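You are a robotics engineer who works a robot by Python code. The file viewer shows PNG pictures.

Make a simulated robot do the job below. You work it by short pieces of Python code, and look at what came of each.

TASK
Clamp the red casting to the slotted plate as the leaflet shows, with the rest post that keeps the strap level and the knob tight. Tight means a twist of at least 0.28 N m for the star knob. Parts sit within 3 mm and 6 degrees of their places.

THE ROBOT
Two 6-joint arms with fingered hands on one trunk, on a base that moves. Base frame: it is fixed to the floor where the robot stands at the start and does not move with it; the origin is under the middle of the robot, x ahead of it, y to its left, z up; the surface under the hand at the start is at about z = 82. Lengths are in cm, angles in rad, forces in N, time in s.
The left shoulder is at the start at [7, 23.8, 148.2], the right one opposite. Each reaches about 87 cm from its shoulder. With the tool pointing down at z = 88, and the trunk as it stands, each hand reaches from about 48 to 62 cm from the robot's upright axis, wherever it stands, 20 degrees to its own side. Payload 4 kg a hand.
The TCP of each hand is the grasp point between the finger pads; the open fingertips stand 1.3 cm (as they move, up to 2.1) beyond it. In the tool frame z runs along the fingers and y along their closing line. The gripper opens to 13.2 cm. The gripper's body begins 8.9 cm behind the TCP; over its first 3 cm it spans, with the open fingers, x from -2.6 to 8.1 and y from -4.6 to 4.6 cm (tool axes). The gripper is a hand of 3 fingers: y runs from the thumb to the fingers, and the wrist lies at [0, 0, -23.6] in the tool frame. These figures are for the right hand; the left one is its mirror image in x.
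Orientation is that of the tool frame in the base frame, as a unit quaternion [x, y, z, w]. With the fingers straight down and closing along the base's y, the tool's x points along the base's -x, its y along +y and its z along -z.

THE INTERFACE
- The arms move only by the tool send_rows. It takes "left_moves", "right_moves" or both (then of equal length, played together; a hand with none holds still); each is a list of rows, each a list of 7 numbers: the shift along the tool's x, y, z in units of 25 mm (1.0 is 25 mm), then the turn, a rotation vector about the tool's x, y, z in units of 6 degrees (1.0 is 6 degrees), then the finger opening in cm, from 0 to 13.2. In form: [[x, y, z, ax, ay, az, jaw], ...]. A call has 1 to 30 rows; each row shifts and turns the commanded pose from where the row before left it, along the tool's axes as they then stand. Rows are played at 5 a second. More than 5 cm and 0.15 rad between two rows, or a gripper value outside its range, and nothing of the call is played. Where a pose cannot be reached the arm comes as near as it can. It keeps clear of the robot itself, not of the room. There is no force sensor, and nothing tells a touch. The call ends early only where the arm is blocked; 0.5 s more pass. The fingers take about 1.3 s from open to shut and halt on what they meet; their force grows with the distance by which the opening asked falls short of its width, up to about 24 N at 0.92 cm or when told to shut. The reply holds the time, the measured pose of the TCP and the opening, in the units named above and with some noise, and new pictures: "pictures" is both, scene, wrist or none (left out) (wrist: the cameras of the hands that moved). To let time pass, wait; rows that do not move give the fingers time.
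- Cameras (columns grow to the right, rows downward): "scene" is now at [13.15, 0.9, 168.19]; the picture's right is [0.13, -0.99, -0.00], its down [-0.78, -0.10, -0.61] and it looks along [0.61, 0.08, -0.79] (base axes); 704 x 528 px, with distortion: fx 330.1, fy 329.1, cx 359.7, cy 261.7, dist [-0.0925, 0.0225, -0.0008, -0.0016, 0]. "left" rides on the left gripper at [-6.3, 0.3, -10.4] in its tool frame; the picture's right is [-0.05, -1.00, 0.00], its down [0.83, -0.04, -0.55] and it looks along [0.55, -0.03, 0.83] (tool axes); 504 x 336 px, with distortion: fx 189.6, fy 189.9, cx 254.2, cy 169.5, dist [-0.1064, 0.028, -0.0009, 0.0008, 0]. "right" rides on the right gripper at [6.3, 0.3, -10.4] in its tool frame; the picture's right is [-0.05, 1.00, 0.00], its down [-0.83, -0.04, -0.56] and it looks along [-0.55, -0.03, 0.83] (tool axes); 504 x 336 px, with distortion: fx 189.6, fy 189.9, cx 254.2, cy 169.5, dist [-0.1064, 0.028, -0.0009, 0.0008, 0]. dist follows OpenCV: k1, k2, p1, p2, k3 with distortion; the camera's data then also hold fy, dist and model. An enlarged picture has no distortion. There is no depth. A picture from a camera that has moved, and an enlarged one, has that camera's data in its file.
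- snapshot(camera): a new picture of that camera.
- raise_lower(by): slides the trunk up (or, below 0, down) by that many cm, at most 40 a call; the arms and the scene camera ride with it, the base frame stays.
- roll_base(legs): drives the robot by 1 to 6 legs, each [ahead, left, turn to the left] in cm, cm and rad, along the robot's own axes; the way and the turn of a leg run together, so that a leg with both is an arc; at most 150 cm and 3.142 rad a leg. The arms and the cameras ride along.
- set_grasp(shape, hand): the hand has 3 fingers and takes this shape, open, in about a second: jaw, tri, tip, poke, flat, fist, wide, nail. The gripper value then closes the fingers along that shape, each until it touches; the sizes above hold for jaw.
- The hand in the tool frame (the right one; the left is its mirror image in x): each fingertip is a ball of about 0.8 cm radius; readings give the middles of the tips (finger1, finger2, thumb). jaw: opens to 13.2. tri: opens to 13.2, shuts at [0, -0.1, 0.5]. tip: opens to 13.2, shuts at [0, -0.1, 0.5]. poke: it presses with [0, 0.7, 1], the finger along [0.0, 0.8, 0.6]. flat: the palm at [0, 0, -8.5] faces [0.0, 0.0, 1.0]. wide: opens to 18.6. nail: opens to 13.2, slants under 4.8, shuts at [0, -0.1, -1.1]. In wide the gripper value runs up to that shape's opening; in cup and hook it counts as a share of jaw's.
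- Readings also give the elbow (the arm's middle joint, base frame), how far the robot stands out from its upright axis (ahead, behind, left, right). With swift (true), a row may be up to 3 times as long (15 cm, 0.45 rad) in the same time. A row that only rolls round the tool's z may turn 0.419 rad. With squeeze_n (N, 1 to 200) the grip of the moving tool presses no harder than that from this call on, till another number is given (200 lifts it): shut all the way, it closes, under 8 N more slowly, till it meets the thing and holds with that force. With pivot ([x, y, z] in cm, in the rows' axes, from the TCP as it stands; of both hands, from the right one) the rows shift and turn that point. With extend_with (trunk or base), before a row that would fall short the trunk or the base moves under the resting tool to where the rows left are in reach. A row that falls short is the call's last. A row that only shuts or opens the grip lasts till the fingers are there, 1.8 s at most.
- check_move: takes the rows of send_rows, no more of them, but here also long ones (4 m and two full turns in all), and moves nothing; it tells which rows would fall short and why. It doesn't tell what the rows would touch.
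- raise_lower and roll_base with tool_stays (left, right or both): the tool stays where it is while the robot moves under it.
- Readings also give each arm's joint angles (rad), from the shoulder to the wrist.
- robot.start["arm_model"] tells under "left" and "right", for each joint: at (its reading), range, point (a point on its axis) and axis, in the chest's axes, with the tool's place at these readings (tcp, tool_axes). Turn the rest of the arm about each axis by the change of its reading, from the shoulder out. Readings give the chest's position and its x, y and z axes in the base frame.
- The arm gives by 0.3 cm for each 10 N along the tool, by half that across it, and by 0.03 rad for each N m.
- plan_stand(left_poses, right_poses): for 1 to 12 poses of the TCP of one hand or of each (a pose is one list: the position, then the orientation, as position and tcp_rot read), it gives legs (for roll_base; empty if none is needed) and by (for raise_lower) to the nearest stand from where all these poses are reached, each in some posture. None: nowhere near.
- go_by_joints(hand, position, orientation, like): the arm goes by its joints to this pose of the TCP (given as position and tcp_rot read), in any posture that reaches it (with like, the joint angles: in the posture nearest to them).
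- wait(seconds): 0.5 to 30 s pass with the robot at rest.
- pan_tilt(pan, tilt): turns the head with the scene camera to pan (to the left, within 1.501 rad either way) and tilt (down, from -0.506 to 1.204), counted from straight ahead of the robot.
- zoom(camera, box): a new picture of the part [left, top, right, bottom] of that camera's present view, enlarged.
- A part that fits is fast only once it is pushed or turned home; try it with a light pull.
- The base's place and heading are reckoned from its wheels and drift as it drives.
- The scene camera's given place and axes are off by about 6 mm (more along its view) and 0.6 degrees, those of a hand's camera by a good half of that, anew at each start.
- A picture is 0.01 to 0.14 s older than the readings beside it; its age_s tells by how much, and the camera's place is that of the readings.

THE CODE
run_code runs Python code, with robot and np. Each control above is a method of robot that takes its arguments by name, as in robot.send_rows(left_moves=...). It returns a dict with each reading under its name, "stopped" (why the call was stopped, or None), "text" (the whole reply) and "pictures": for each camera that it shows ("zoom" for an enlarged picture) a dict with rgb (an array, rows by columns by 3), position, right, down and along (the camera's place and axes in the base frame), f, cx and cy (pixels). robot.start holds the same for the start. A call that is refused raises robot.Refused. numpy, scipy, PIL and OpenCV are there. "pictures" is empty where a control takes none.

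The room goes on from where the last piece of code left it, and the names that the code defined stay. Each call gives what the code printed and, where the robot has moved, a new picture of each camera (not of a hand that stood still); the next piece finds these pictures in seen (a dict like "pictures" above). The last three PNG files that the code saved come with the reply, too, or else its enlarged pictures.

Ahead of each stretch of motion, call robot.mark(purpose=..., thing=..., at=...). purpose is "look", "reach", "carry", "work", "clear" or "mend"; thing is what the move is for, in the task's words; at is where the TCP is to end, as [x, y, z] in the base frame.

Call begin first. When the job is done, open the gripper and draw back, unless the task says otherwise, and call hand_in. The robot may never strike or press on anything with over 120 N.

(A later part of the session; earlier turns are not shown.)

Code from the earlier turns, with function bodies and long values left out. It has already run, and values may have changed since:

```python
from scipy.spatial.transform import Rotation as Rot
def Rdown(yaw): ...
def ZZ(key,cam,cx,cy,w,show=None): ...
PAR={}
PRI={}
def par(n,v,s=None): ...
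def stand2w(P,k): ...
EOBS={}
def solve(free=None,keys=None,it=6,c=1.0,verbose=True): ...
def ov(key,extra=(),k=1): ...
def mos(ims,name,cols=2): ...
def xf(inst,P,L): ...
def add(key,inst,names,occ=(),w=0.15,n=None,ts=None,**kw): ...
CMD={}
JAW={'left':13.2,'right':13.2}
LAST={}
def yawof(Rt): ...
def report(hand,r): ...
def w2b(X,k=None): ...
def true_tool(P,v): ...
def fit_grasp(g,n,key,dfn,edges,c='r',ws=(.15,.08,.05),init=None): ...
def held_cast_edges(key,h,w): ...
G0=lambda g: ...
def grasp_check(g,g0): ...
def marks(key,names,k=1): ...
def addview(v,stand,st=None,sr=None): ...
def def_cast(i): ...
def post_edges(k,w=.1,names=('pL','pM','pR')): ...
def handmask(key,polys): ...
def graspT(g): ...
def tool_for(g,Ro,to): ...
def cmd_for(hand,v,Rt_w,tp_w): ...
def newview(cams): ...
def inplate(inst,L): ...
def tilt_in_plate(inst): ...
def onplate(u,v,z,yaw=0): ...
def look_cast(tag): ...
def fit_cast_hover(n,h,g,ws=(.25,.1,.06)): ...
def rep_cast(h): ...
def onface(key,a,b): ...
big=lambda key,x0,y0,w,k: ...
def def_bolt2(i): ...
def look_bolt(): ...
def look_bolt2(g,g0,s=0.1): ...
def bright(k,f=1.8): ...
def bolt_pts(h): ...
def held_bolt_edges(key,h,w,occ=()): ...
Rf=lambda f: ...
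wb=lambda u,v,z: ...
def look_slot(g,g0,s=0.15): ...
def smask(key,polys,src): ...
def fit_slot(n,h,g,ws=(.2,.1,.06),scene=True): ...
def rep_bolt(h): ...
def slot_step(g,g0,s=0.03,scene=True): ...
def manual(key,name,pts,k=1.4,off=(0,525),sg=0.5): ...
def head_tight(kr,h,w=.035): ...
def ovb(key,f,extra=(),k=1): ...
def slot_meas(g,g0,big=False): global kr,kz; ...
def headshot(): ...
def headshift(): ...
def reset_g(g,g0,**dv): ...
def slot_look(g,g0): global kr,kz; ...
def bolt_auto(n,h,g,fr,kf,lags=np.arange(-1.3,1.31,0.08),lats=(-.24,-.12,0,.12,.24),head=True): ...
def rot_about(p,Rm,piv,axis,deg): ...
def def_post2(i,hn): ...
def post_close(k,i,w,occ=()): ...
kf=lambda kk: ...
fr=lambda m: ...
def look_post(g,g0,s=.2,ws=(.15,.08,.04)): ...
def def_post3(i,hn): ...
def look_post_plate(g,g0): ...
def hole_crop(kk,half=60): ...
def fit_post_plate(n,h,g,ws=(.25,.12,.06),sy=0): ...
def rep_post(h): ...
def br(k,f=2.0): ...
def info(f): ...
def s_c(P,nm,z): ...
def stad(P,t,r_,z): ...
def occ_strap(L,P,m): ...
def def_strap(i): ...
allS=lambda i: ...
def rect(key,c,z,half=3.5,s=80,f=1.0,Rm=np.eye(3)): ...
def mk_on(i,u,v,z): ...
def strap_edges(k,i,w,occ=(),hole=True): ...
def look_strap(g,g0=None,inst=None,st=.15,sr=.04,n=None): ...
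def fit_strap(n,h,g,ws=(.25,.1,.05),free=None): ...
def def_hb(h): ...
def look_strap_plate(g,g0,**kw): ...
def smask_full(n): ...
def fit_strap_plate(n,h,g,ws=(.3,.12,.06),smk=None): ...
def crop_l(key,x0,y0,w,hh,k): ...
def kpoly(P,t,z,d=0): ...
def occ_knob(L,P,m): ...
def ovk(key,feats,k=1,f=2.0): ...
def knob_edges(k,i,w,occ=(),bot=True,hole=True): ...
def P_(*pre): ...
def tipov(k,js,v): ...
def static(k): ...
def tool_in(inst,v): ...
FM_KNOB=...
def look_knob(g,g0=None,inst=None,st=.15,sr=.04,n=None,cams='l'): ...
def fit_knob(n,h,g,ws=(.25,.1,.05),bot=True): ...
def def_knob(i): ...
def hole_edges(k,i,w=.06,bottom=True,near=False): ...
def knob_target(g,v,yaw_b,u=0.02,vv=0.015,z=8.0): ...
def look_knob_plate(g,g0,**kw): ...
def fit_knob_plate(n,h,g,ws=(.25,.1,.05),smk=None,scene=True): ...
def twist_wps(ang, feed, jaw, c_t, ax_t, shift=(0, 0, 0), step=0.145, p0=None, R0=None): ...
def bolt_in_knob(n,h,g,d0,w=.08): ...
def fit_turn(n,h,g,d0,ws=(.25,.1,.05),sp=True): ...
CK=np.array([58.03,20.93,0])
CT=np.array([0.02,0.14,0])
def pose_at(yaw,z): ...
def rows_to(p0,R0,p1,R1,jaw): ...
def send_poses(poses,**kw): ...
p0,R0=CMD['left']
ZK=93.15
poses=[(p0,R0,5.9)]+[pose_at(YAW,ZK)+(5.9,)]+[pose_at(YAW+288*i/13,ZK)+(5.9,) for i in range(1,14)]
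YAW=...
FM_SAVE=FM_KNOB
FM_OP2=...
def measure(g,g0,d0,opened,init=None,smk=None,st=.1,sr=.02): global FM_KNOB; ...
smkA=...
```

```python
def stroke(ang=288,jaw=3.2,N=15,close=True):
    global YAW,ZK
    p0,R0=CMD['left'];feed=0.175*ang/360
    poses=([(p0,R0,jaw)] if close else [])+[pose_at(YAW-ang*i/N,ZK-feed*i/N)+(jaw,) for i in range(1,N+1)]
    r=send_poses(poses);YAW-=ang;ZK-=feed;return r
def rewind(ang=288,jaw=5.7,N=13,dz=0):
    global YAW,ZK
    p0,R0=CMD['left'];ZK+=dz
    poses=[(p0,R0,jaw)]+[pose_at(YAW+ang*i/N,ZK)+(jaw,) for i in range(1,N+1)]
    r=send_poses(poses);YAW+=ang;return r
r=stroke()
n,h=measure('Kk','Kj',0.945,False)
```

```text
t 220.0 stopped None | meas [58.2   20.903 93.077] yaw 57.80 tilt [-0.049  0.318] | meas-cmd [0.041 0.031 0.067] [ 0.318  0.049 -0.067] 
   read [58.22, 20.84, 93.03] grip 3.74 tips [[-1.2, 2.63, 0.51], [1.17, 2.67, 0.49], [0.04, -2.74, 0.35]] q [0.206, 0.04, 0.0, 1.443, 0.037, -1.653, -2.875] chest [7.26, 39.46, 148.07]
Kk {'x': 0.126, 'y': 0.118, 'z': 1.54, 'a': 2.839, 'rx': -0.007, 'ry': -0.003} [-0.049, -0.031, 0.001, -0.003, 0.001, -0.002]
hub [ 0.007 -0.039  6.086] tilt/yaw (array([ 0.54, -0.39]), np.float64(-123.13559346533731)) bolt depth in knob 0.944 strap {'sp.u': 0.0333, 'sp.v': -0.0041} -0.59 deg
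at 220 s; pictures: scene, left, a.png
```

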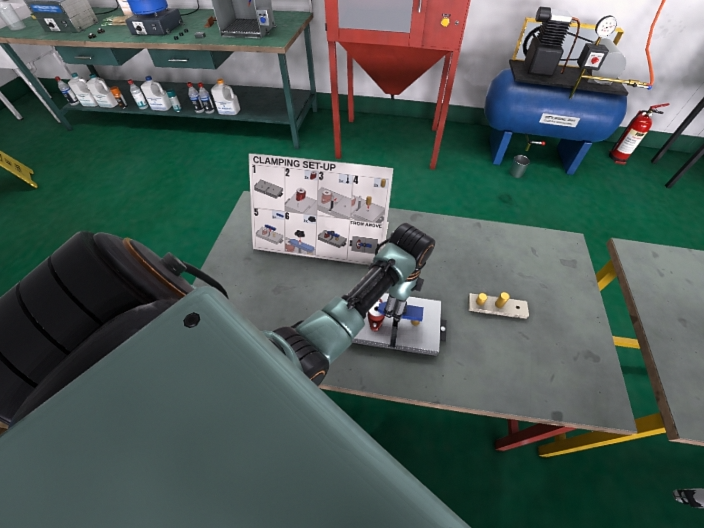

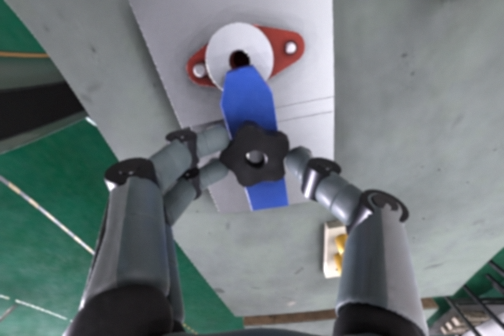

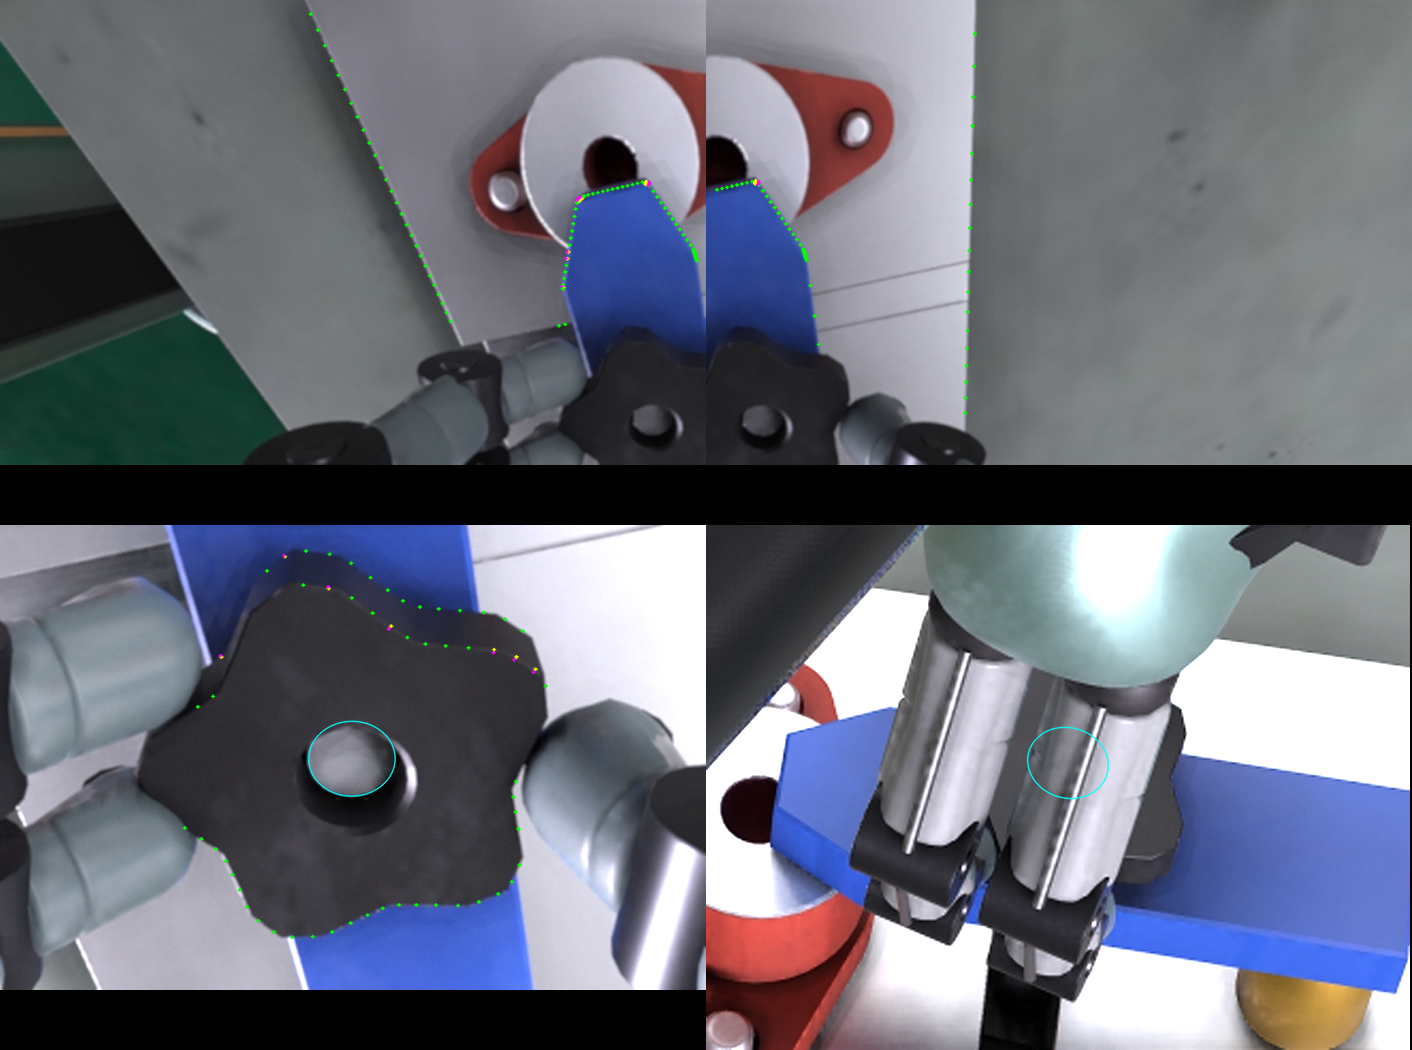

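```python
last='Kk';d=0.944
def mid(g): return np.array([PAR[g+'.x'],PAR[g+'.y'],PAR[g+'.z'],PAR[g+'.a']])
for i in range(3):
    r=rewind()
    g=f'Ko{i}';n,h=measure(g,last,d,True,init=dict(x=0.04,y=0.14,z=1.52,rx=0,ry=0,a=2.838),smk=smkA,st=.15)
    m=mid(g)
    if r['stopped'] or np.hypot(m[0]-.04,m[1]-.14)>0.25 or abs(m[2]-1.52)>.2 or abs(m[3]-2.83)>.12: print('check',m);break
    r=stroke();d=PAR[g+'.d']+0.14
    last=f'Kc{i}';n,h=measure(last,g,d,False);d=PAR[last+'.d']
    if r['stopped'] or abs(PAR[last+'.a']-2.835)>.08: print('check',mid(last));break
```

```text
t 224.1 stopped None | meas [57.974 20.796 93.077] yaw -14.42 tilt [-0.021  0.344] | meas-cmd [-0.041  0.007  0.067] [ 0.344  0.021 -0.289] 
   read [57.99, 20.82, 93.17] grip 5.61 tips [[-1.19, 3.66, 0.48], [1.19, 3.6, 0.52], [-0.05, -3.68, 0.43]] q [0.204, 0.033, 0.0, 1.447, 0.03, -1.655, 2.15] chest [7.25, 39.45, 148.07]
Ko0 {'x': -0.0, 'y': 0.162, 'z': 1.531, 'a': 2.848, 'rx': -0.004, 'ry': -0.009} [0.042, 0.052, 0.017, 0.002, -0.001, 0.002]
hub [-0.02   0.012  6.096] tilt/yaw (array([-0.489, -0.527]), np.float64(164.90716286432223)) bolt depth in knob 0.940 strap {'sp.u': -0.0012, 'sp.v': 0.038} -0.72 deg
 with scene: {'x': 0.0, 'y': 0.162, 'z': 1.532, 'a': 2.849, 'rx': -0.005, 'ry': -0.009} hub [ 0.002 -0.007  6.091] tilt/yaw (array([-0.316, -0.645]), np.float64(164.96522607803445)) strap {'sp.u': 0.0242, 'sp.v': 0.0322} -0.65 deg
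t 228.6 stopped None | meas [58.233 20.815 93.021] yaw 57.77 tilt [-0.136  0.016] | meas-cmd [ 0.073 -0.058  0.151] [ 0.016  0.136 -0.098] 
   read [58.3, 20.93, 92.94] grip 3.76 tips [[-1.26, 2.66, 0.44], [1.28, 2.69, 0.49], [-0.03, -2.62, 0.41]] q [0.206, 0.042, 0.0, 1.44, 0.044, -1.646, -2.875] chest [7.24, 39.44, 148.07]
Kc0 {'x': 0.069, 'y': 0.162, 'z': 1.563, 'a': 2.865, 'rx': -0.002, 'ry': 0.004} [-0.061, -0.03, 0.047, 0.002, -0.0, -0.003]
hub [ 0.019 -0.017  5.937] tilt/yaw (array([0.386, 0.073]), np.float64(-121.67750966866771)) bolt depth in knob 1.083 strap {'sp.u': 0.018, 'sp.v': 0.0129} -0.37 deg
t 232.7 stopped None | meas [58.123 20.743 92.941] yaw -14.04 tilt [-0.024  0.165] | meas-cmd [ 0.107 -0.047  0.071] [0.165 0.023 0.09 ] 
   read [58.21, 20.76, 92.94] grip 5.69 tips [[-1.19, 3.55, 0.51], [1.17, 3.56, 0.46], [-0.03, -3.84, 0.39]] q [0.206, 0.037, 0.0, 1.442, 0.035, -1.648, 2.155] chest [7.27, 39.45, 148.07]
Ko1 {'x': 0.138, 'y': 0.124, 'z': 1.571, 'a': 2.874, 'rx': -0.0, 'ry': 0.0} [0.033, 0.064, 0.005, 0.001, -0.005, 0.008]
hub [-0.021  0.016  5.943] tilt/yaw (array([ 0.036, -0.19 ]), np.float64(166.35374819101526)) bolt depth in knob 1.088 strap {'sp.u': -0.0006, 'sp.v': 0.0492} -0.73 deg
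 with scene: {'x': 0.133, 'y': 0.125, 'z': 1.566, 'a': 2.874, 'rx': -0.002, 'ry': -0.002} hub [ 0.006 -0.015  5.946] tilt/yaw (array([ 0.078, -0.416]), np.float64(166.39417975598855)) strap {'sp.u': 0.0248, 'sp.v': 0.0325} -0.64 deg
t 236.7 stopped None | meas [58.195 20.914 92.77 ] yaw 57.70 tilt [0.183 0.192] | meas-cmd [0.036 0.041 0.04 ] [ 0.192 -0.183 -0.172] 
   read [58.23, 20.91, 92.9] grip 3.78 tips [[-1.2, 2.6, 0.53], [1.18, 2.78, 0.53], [0.02, -2.71, 0.42]] q [0.208, 0.038, 0.0, 1.433, 0.035, -1.641, -2.876] chest [7.19, 39.38, 147.99]
Kc1 {'x': 0.121, 'y': 0.113, 'z': 1.549, 'a': 2.882, 'rx': -0.013, 'ry': 0.004} [-0.042, 0.009, -0.044, -0.003, 0.005, -0.011]
hub [ 0.057 -0.042  5.826] tilt/yaw (array([ 0.808, -0.073]), np.float64(-120.25369671161502)) bolt depth in knob 1.228 strap {'sp.u': 0.0231, 'sp.v': -0.0086} -0.73 deg
t 240.8 stopped None | meas [57.989 20.626 92.762] yaw -14.21 tilt [-0.031  0.129] | meas-cmd [-0.026 -0.163  0.032] [ 0.129  0.031 -0.074] 
   read [58.14, 20.76, 92.71] grip 5.64 tips [[-1.22, 3.67, 0.5], [1.16, 3.65, 0.48], [-0.02, -3.74, 0.33]] q [0.206, 0.035, 0.0, 1.436, 0.033, -1.642, 2.152] chest [7.26, 39.37, 147.98]
Ko2 {'x': 0.085, 'y': 0.15, 'z': 1.523, 'a': 2.893, 'rx': -0.003, 'ry': 0.005} [-0.045, 0.025, -0.004, 0.001, -0.008, 0.008]
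hub [-0.036  0.006  5.799] tilt/yaw (array([ 0.343, -0.398]), np.float64(167.18484919098978)) bolt depth in knob 1.228 strap {'sp.u': -0.0016, 'sp.v': 0.0333} -0.71 deg
 with scene: {'x': 0.075, 'y': 0.149, 'z': 1.512, 'a': 2.894, 'rx': -0.002, 'ry': 0.001} hub [-0.004 -0.013  5.807] tilt/yaw (array([ 0.287, -0.461]), np.float64(167.28293506684474)) strap {'sp.u': 0.0247, 'sp.v': 0.0305} -0.64 deg
t 244.9 stopped None | meas [58.209 20.906 92.542] yaw 57.78 tilt [0.223 0.253] | meas-cmd [ 0.05   0.034 -0.048] [ 0.253 -0.223 -0.091] 
   read [58.22, 20.96, 92.62] grip 3.78 tips [[-1.19, 2.62, 0.46], [1.18, 2.66, 0.5], [0.01, -2.52, 0.37]] q [0.206, 0.04, 0.0, 1.431, 0.033, -1.635, -2.876] chest [7.15, 39.47, 147.83]
Kc2 {'x': 0.129, 'y': 0.15, 'z': 1.51, 'a': 2.918, 'rx': -0.005, 'ry': 0.008} [-0.073, 0.003, -0.182, -0.004, 0.005, -0.012]
hub [0.026 0.034 5.755] tilt/yaw (array([0.424, 0.279]), np.float64(-118.02318742711668)) bolt depth in knob 1.364 strap {'sp.u': 0.0171, 'sp.v': -0.0238} -0.84 deg
check [0.129 0.15  1.51  2.918]
at 245 s; pictures: scene, left, a.png
```

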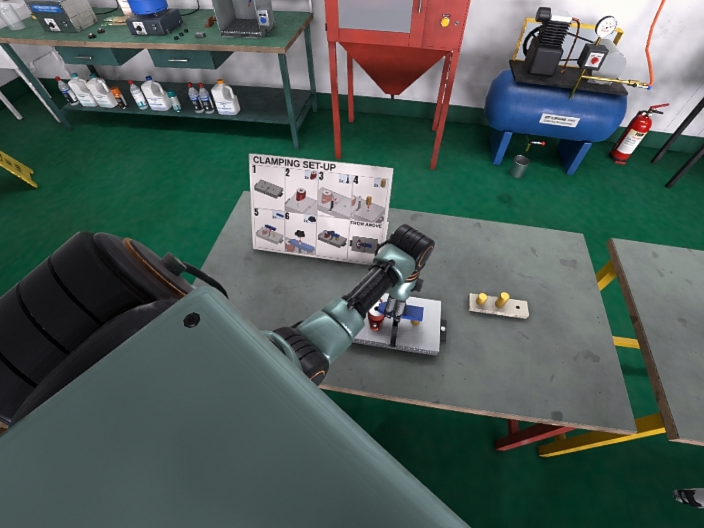

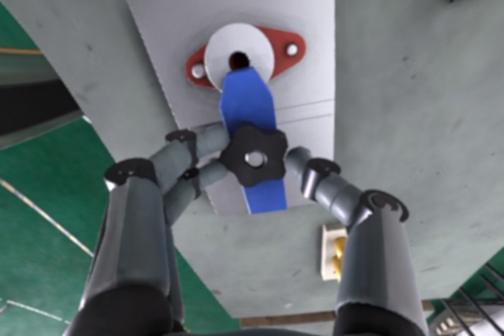

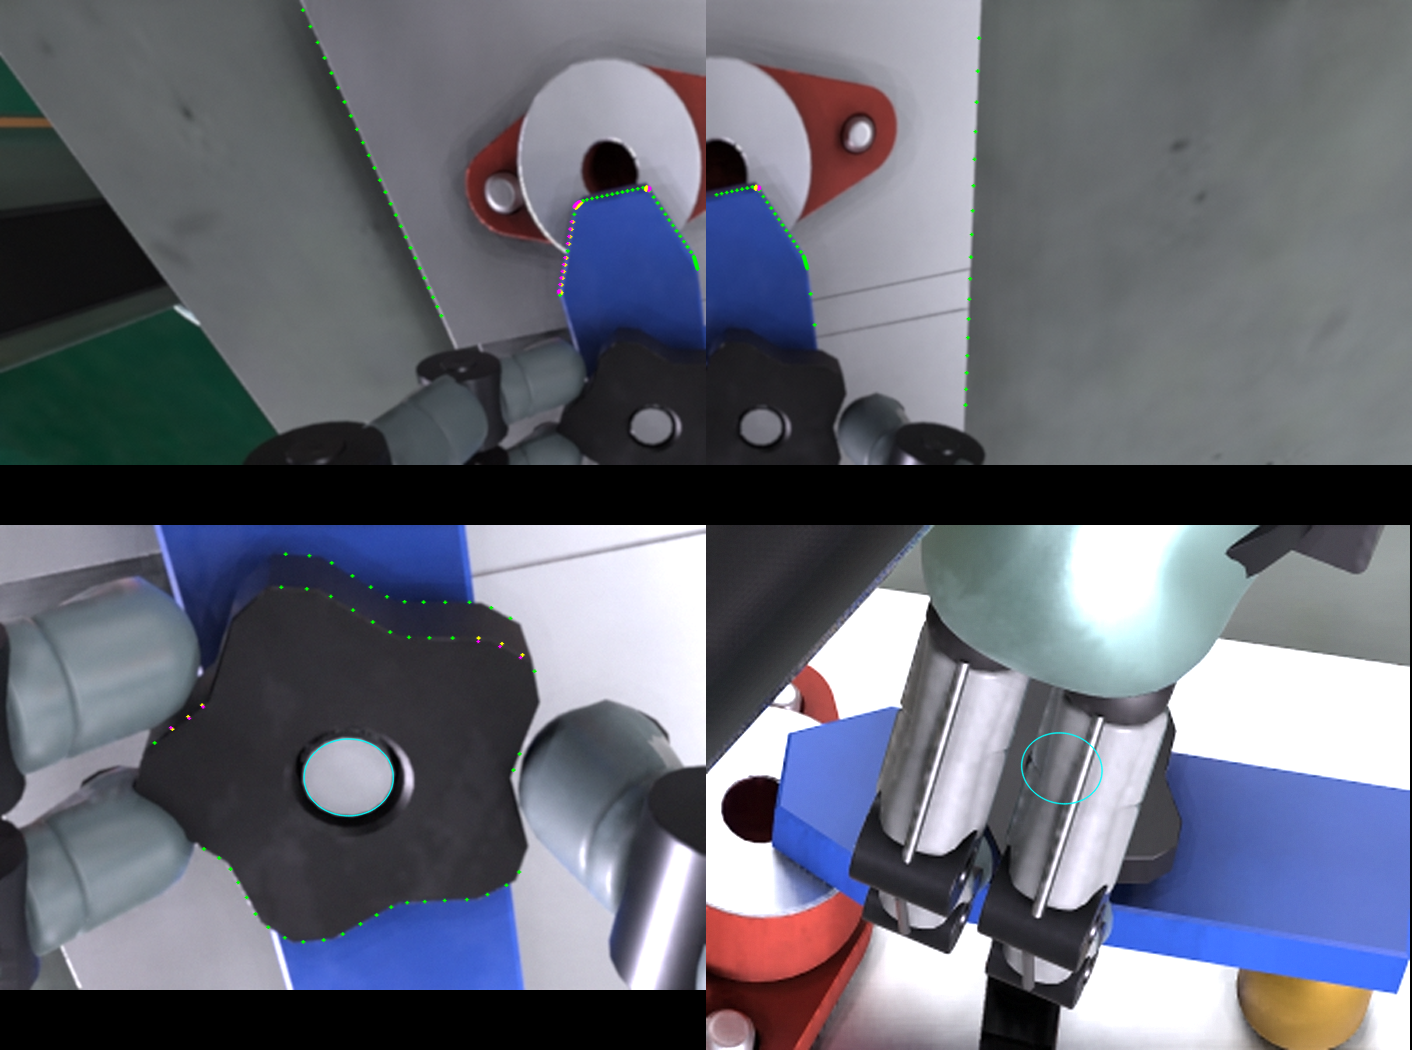

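```python
r=rewind(293,dz=0.03)
n,h=measure('Ko3','Kc2',1.364,True,init=dict(x=0.08,y=0.14,z=1.55,rx=0,ry=0,a=2.83),smk=smkA,st=.15)
m=mid('Ko3');print(m)
if np.hypot(m[0]-.06,m[1]-.14)<0.25 and abs(m[3]-2.83)<.08:
    r=stroke(216,N=12)
    n,h=measure('Kc3','Ko3',1.47,False)
```

```text
t 249.0 stopped None | meas [58.157 20.796 92.652] yaw -9.49 tilt [-0.232  0.152] | meas-cmd [0.13  0.007 0.032] [ 0.152  0.232 -0.359] 
   read [58.31, 20.65, 92.51] grip 5.72 tips [[-1.19, 3.72, 0.5], [1.23, 3.53, 0.5], [-0.01, -3.74, 0.4]] q [0.208, 0.038, 0.0, 1.429, 0.037, -1.639, 2.236] chest [7.25, 39.4, 147.92]
Ko3 {'x': 0.078, 'y': 0.131, 'z': 1.441, 'a': 2.847, 'rx': -0.006, 'ry': -0.017} [0.039, 0.11, 0.036, 0.003, -0.002, 0.004]
hub [0.017 0.023 5.772] tilt/yaw (array([-0.821, -0.518]), np.float64(169.5976144289152)) bolt depth in knob 1.343 strap {'sp.u': -0.0068, 'sp.v': 0.0459} -0.73 deg
 with scene: {'x': 0.088, 'y': 0.132, 'z': 1.454, 'a': 2.846, 'rx': -0.008, 'ry': -0.014} hub [ 0.025 -0.009  5.758] tilt/yaw (array([-0.526, -0.728]), np.float64(169.58836271440282)) strap {'sp.u': 0.0153, 'sp.v': 0.0242} -0.69 deg
[0.088 0.132 1.454 2.846]
t 252.5 stopped None | meas [58.623 20.641 92.525] yaw 135.18 tilt [ 0.251 -0.273] | meas-cmd [ 0.508 -0.402  0.01 ] [-0.273 -0.25   0.311] 
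   read [58.77, 20.67, 92.5] grip 3.64 tips [[-1.14, 2.9, 0.59], [1.18, 2.26, 0.41], [-0.02, -2.66, 0.44]] q [0.206, 0.045, 0.0, 1.431, 0.047, -1.627, -1.524] chest [7.32, 39.32, 147.96]
Kc3 {'x': -0.12, 'y': 0.105, 'z': 1.41, 'a': 2.83, 'rx': -0.006, 'ry': 0.006} [-0.124, 0.042, 0.005, -0.001, 0.006, -0.007]
hub [ 0.55  -0.194  5.682] tilt/yaw (array([-0.503,  0.605]), np.float64(-45.88453689799823)) bolt depth in knob 1.462 strap {'sp.u': 0.0259, 'sp.v': 0.0508} -0.99 deg
at 252 s; pictures: scene, left, a.png
```

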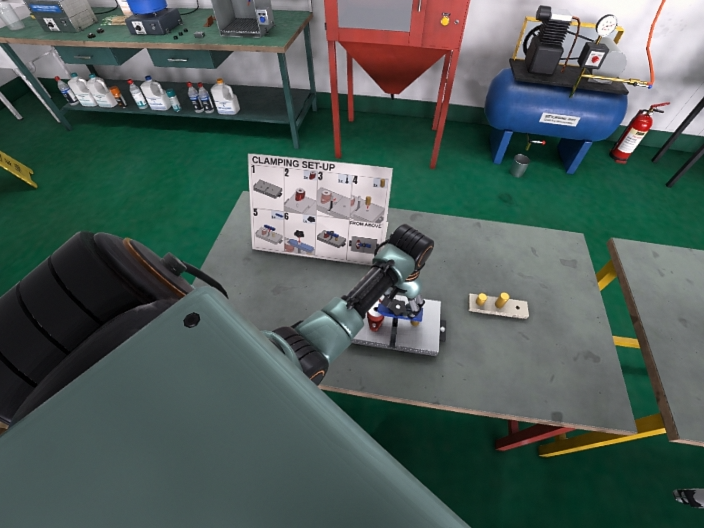

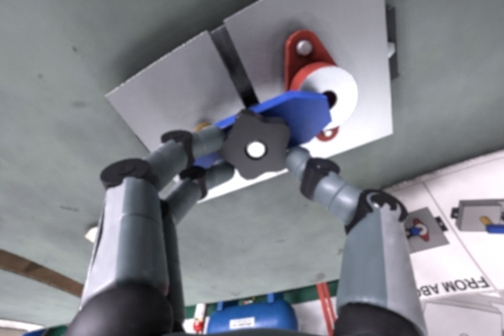

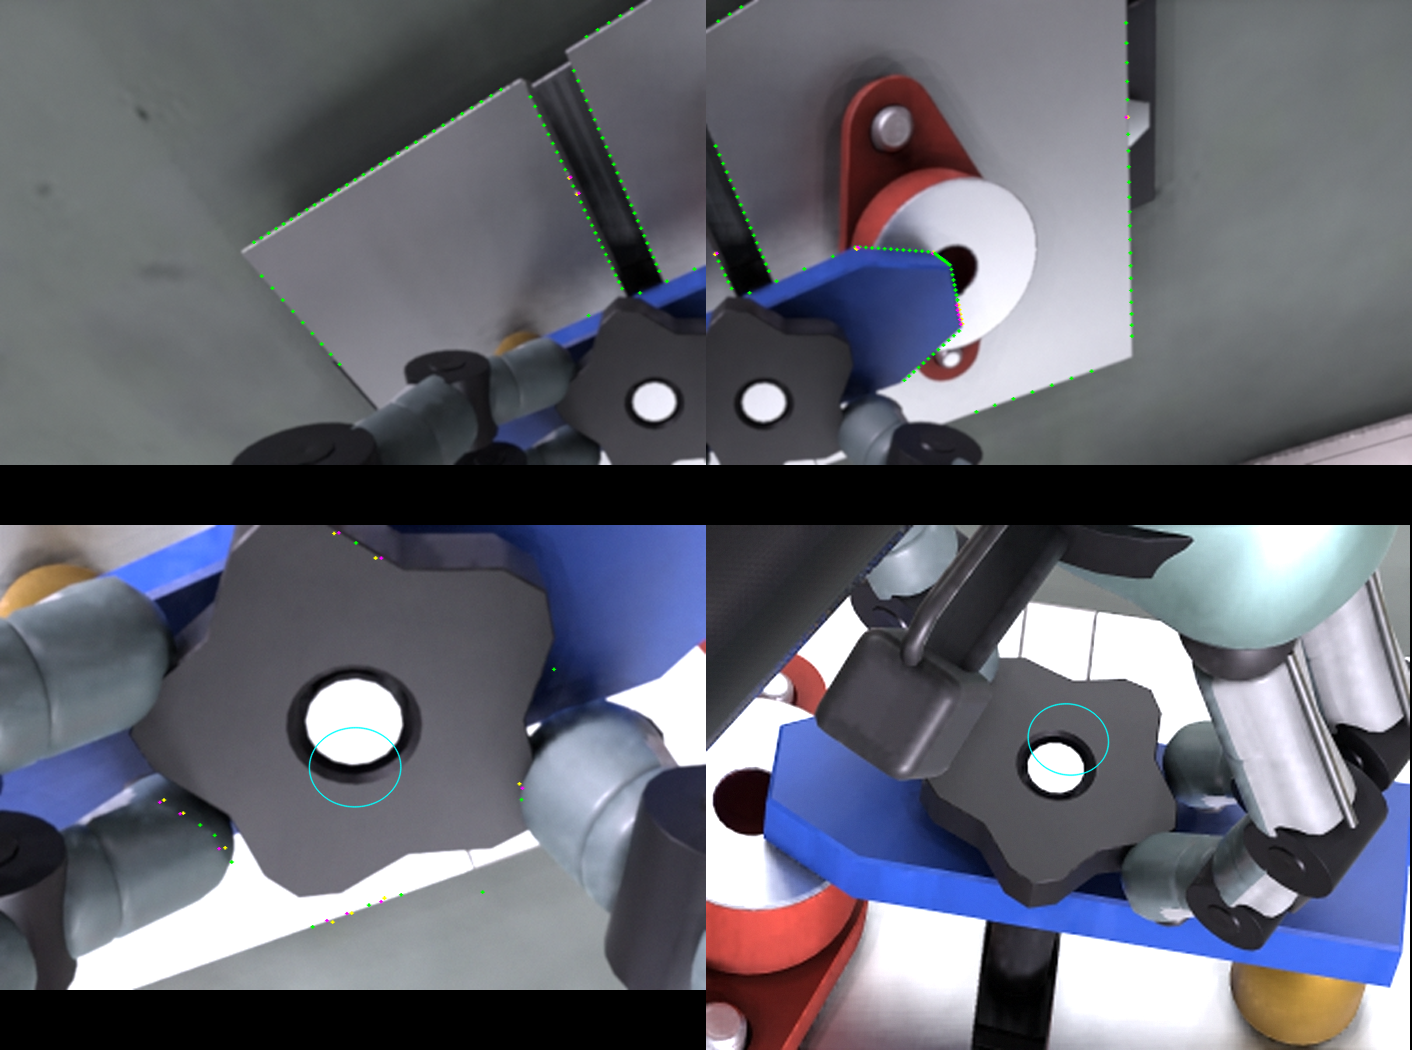

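```python
g='Kc3'
for k in [k for k in EOBS if k[1].startswith(h+':')]: EOBS.pop(k)
for c_,v_,s_ in (('x',-0.7,.3),('y',0.1,.2),('z',1.5,.2),('a',2.83,.2),('rx',0,.02),('ry',0,.02)): par(f'{g}.{c_}',v_,s_)
ZZ(f'l{n}_kA','left',255,149,84);ZZ(f'l{n}_knob','left',256,147,130)
FM_KNOB=[[(0,336),(95,170),(170,120),(215,122),(226,135),(218,158),(236,165),(233,185),(185,336)],[(285,148),(300,145),(420,190),(440,336),(335,336),(285,178)]]
fit_turn(n,h,g,1.42,ws=(.25,.15,.08,.05))
smkB=[[(330,240),(400,225),(445,230),(430,300),(424,312),(414,316),(404,314),(407,306),(403,298),(393,298),(390,306),(380,304),(370,311),(363,330),(340,362),(300,390),(270,340)]]
for kk in ('plate','held'): handmask(f's{n}_{kk}',smkB)
def scene_join(n,h,g):
    for w in (.12,.06):
        add(f's{n}_plate','pl','nL nR far right sL sR',('bp',h,'po','ct','sp'),w=min(w,.1),n=24)
        knob_edges(f's{n}_held',h,w,hole=False,bot=False);strap_edges(f's{n}_plate','sp',w,(h,))
        solve(lambda m:m.startswith((g+'.',f'vl{n}.',f'vs{n}.')) or m in ('sp.u','sp.v','sp.a'),lambda k:k.split('_')[0] in (f'l{n}',f's{n}'),c=1,verbose=False)
    print(' with scene:',{k:round(float(v),3) for k,v in G0(g).items()},'hub',inplate(h,[0,0,0]),'tilt/yaw',tilt_in_plate(h),'strap',P_('sp.u','sp.v'),'%.2f deg'%np.degrees(PAR['sp.a']))
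scene_join(n,h,g);print(bolt_in_knob(n,h,g,PAR[g+'.d']))
mos([ovk(f'l{n}_knob',[h+':bt'],1.4,1.5),ovk(f's{n}_held',[h+':ho'],1,1.5),ovk(f'l{n}_kA',[h+':bt'],1.4,1.2),ovk(f'l{n-1}_kA',[f'Ko3{n-1}:bt'],1.4,1.5),ovk(f's{n-1}_held',[],1,1.5),ov(f's{n}_plate')],'a.png',2)
```

```text
Kc3 {'x': -0.633, 'y': 0.123, 'z': 1.427, 'a': 2.927, 'rx': 0.001, 'ry': 0.028} [-0.124, 0.046, 0.008, -0.0, 0.006, -0.007]
hub [0.09 0.03 5.66] tilt/yaw (array([-1.795,  0.868]), np.float64(-40.33725303911252)) bolt depth in knob 1.458 strap {'sp.u': 0.0436, 'sp.v': 0.0504} -0.73 deg
 with scene: {'x': -0.688, 'y': 0.141, 'z': 1.348, 'a': 2.937, 'rx': 0.002, 'ry': -0.007} hub [0.014 0.027 5.73 ] tilt/yaw (array([-0.184, -0.226]), np.float64(-39.73944703125825)) strap {'sp.u': 0.0245, 'sp.v': 0.038} -0.73 deg
1.4060533568888236
at 252 s; pictures: a.png
```

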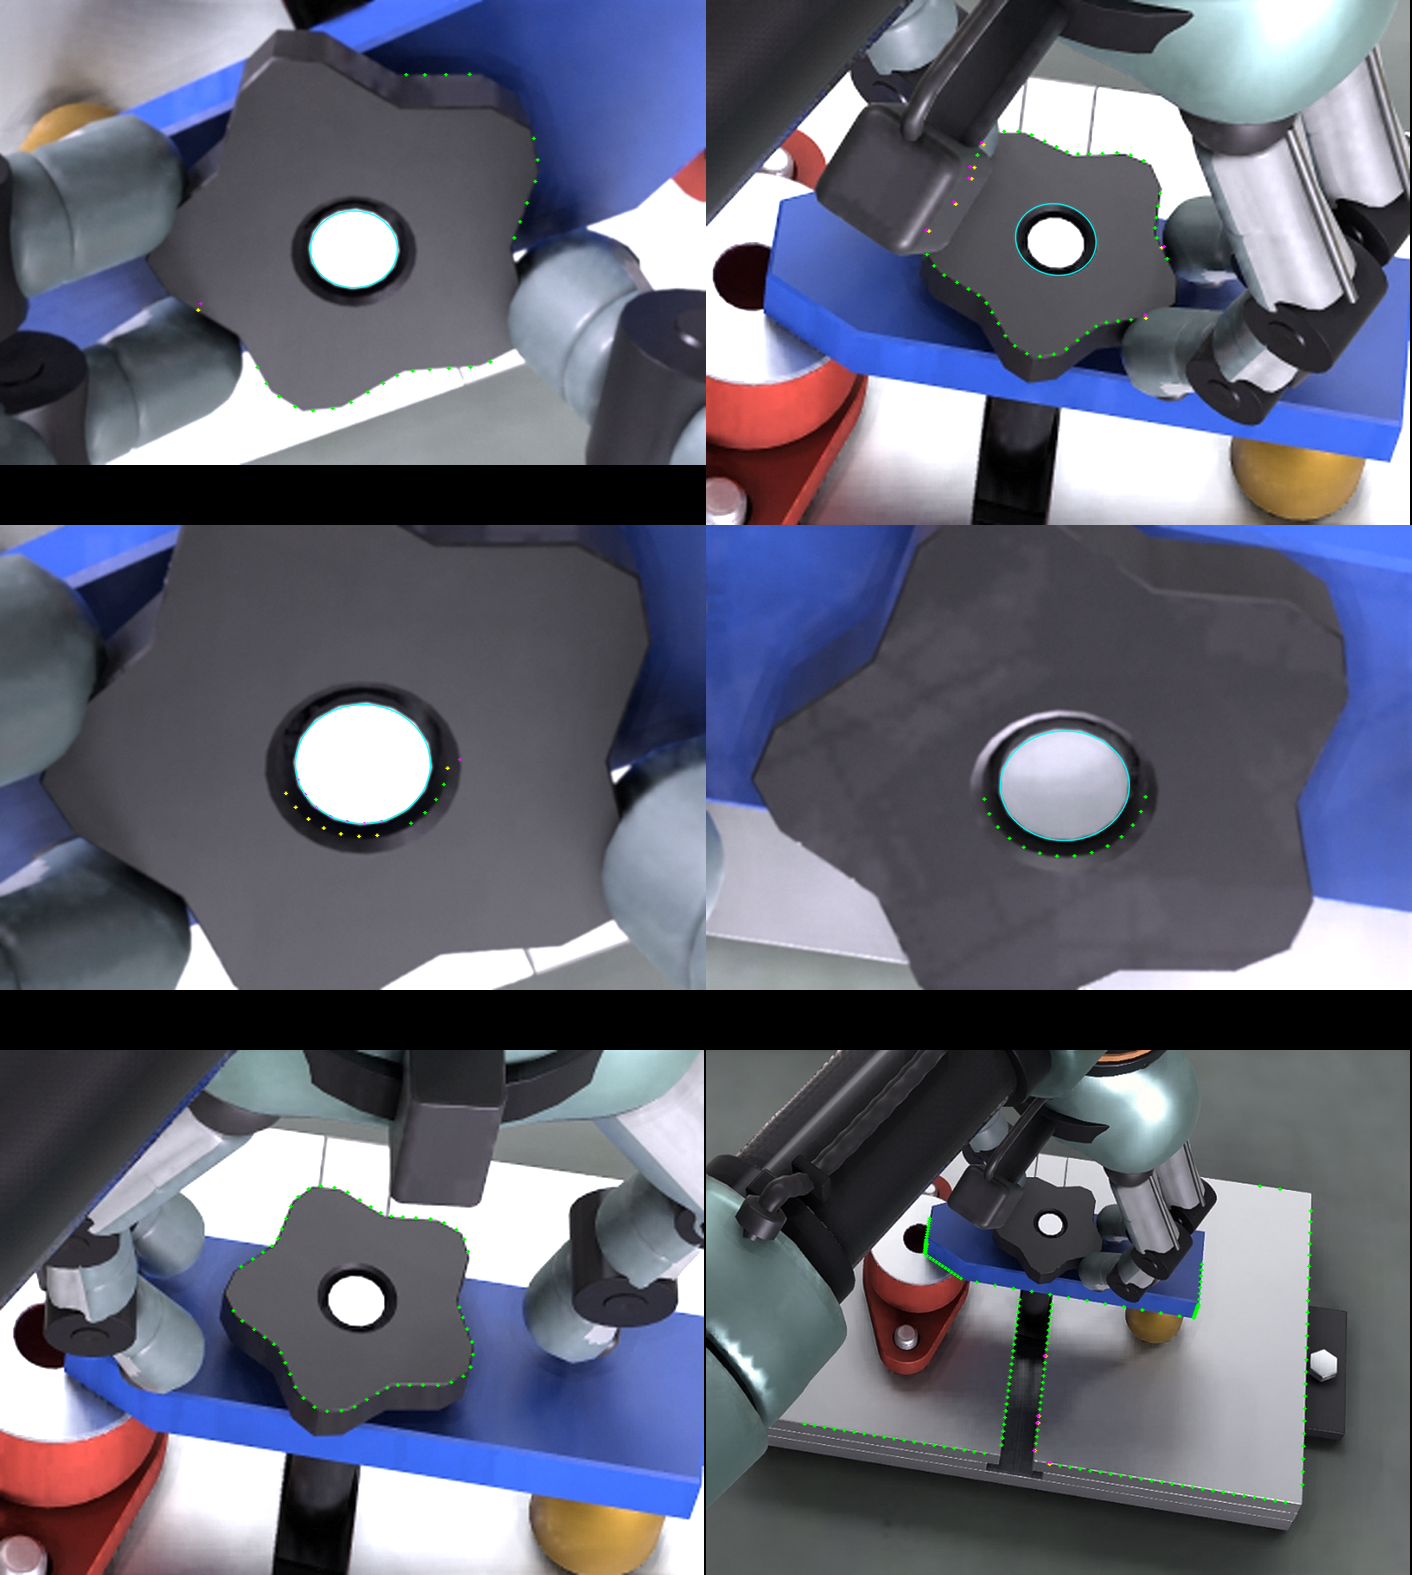

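```python
p0,R0=CMD['left'];ZK+=0.13
r=send_poses([(p0,R0,5.2),pose_at(YAW+4,ZK)+(5.2,),pose_at(YAW+7,ZK)+(5.2,)]);YAW+=7
FM_OP2=[[(0,336),(85,170),(160,120),(219,120),(221,185),(185,336)],[(295,142),(330,142),(425,195),(440,336),(335,336),(295,175)]]
n,h=measure('Kt0','Kc3',1.41,True,init=dict(x=-0.05,y=0.14,z=1.5,rx=0,ry=0,a=2.82),smk=smkB,st=.2)
def give(n):
    Rt,tp=true_tool(PAR,f'l{n}');Rs,ts=stand2w(PAR,7);cp,cR=CMD['left']
    return np.degrees(Rot.from_matrix(Rs.T@Rt@cR.T).as_rotvec()),Rs.T@(tp-ts)-cp
print(give(n),YAW,[give(m)[1] for m in ()])
```

```text
t 254.4 stopped None | meas [58.247 21.003 92.686] yaw 141.81 tilt [ 0.138 -0.152] | meas-cmd [ 0.146 -0.049  0.041] [-0.152 -0.138 -0.057] 
   read [58.25, 21.06, 92.65] grip 5.21 tips [[-1.15, 3.44, 0.53], [1.19, 3.4, 0.49], [0.01, -3.49, 0.34]] q [0.199, 0.044, 0.0, 1.442, 0.044, -1.635, -1.408] chest [7.23, 39.49, 147.97]
Kt0 {'x': -0.08, 'y': 0.104, 'z': 1.413, 'a': 2.843, 'rx': 0.001, 'ry': -0.025} [-0.028, -0.067, -0.033, 0.002, -0.005, 0.004]
hub [-0.008  0.041  5.794] tilt/yaw (array([ 1.247, -0.468]), np.float64(-39.41633150808015)) bolt depth in knob 1.365 strap {'sp.u': 0.0334, 'sp.v': 0.0515} -0.71 deg
 with scene: {'x': -0.074, 'y': 0.102, 'z': 1.419, 'a': 2.844, 'rx': 0.005, 'ry': -0.022} hub [-0.012  0.018  5.784] tilt/yaw (array([ 0.942, -0.726]), np.float64(-39.3549106103525)) strap {'sp.u': 0.0314, 'sp.v': 0.0355} -0.73 deg
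(array([-0.057, -0.108, -0.439]), array([ 0.002, -0.082,  0.013])) -218.1308206225301 []
at 254 s; pictures: scene, left, a.png
```

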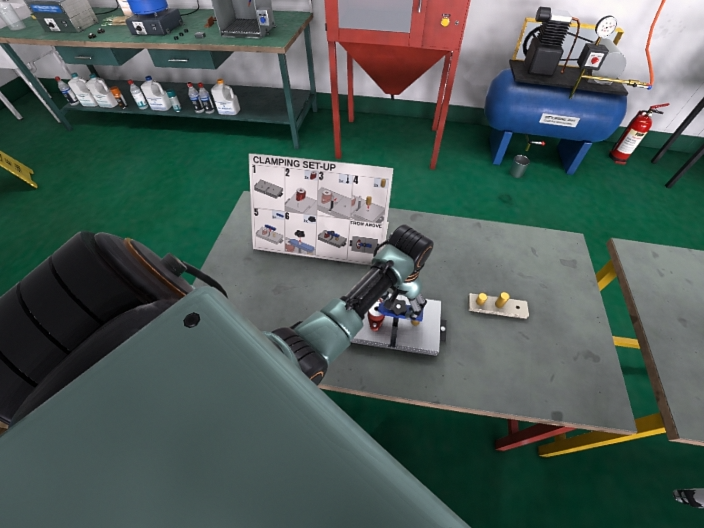

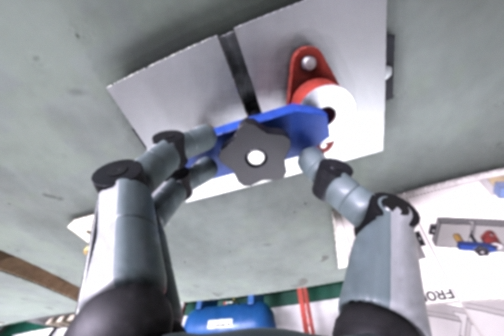

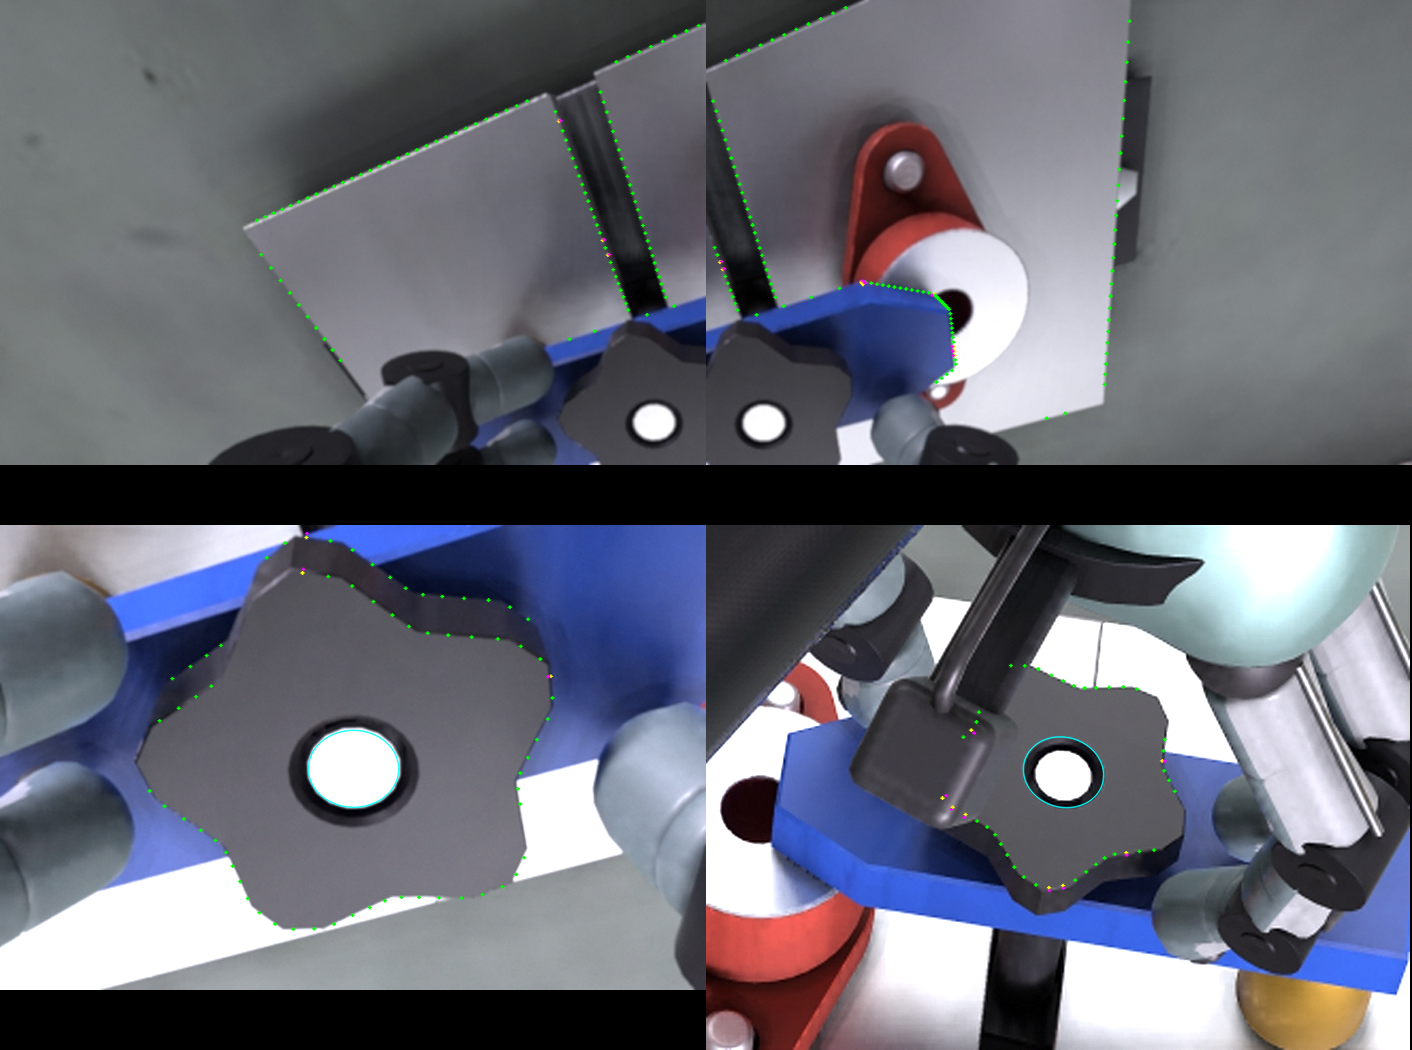

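```python
HIST=[(YAW,LAST['r']['left_joint angles'][6],give(n)[0][2],tilt_in_plate(h)[1],PAR['Kt0.a'])]
def tighten(ang,g,g0,close=False,jaw=2.7):
    global YAW
    p0,R0=CMD['left'];N=max(2,int(np.ceil(ang/2.5)))
    r=send_poses(([(p0,R0,jaw)] if close else [])+[pose_at(YAW-ang*i/N,ZK)+(jaw,) for i in range(1,N+1)]);YAW-=ang
    n,h=measure(g,g0,1.40,False,smk=smkB,st=.2)
    HIST.append((YAW,r['left_joint angles'][6],give(n)[0][2],tilt_in_plate(h)[1],PAR[g+'.a']));print(give(n))
    for y,q7,gz,ky,ka in HIST: print('cmd turn %.1f  q7 lag %.2f deg  vision lag %.2f deg  knob yaw %.2f  knob in hand %.2f'%(HIST[0][0]-y,np.degrees(q7-HIST[0][1])-(y-HIST[0][0]),gz-HIST[0][2],ky,np.degrees(ka-2.827)))
    return n,h
FM_SAVE=[[(0,336),(95,170),(170,120),(228,120),(232,140),(218,157),(230,168),(228,185),(185,336)],[(285,145),(300,142),(420,190),(440,336),(335,336),(285,178)]]
n,h=tighten(5,'Kt1','Kt0',close=True)
```

```text
t 255.7 stopped None | meas [58.15  21.085 92.68 ] yaw 137.22 tilt [ 0.079 -0.032] | meas-cmd [0.039 0.039 0.035] [-0.033 -0.079  0.351] 
   read [58.18, 21.08, 92.56] grip 3.76 tips [[-1.24, 2.72, 0.53], [1.23, 2.51, 0.47], [0.03, -2.63, 0.24]] q [0.199, 0.044, 0.0, 1.438, 0.044, -1.635, -1.487] chest [7.27, 39.46, 147.97]
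Kt1 {'x': -0.138, 'y': 0.141, 'z': 1.375, 'a': 2.894, 'rx': -0.004, 'ry': -0.025} [-0.126, 0.055, 0.103, 0.001, 0.006, -0.013]
hub [-0.021  0.045  5.79 ] tilt/yaw (array([ 1.362, -0.321]), np.float64(-39.89466713331365)) bolt depth in knob 1.368 strap {'sp.u': 0.0274, 'sp.v': 0.0554} -0.82 deg
 with scene: {'x': -0.128, 'y': 0.137, 'z': 1.387, 'a': 2.895, 'rx': 0.002, 'ry': -0.021} hub [-0.017  0.024  5.771] tilt/yaw (array([ 1.021, -0.623]), np.float64(-39.82333639515872)) strap {'sp.u': 0.0296, 'sp.v': 0.0364} -0.71 deg
(array([-0.012, -0.041,  1.158]), array([ 0.056, -0.086, -0.032]))
cmd turn 0.0  q7 lag 0.00 deg  vision lag 0.00 deg  knob yaw -39.35  knob in hand 0.98
cmd turn 5.0  q7 lag 0.47 deg  vision lag 1.60 deg  knob yaw -39.82  knob in hand 3.92
at 256 s; pictures: scene, left, a.png
```

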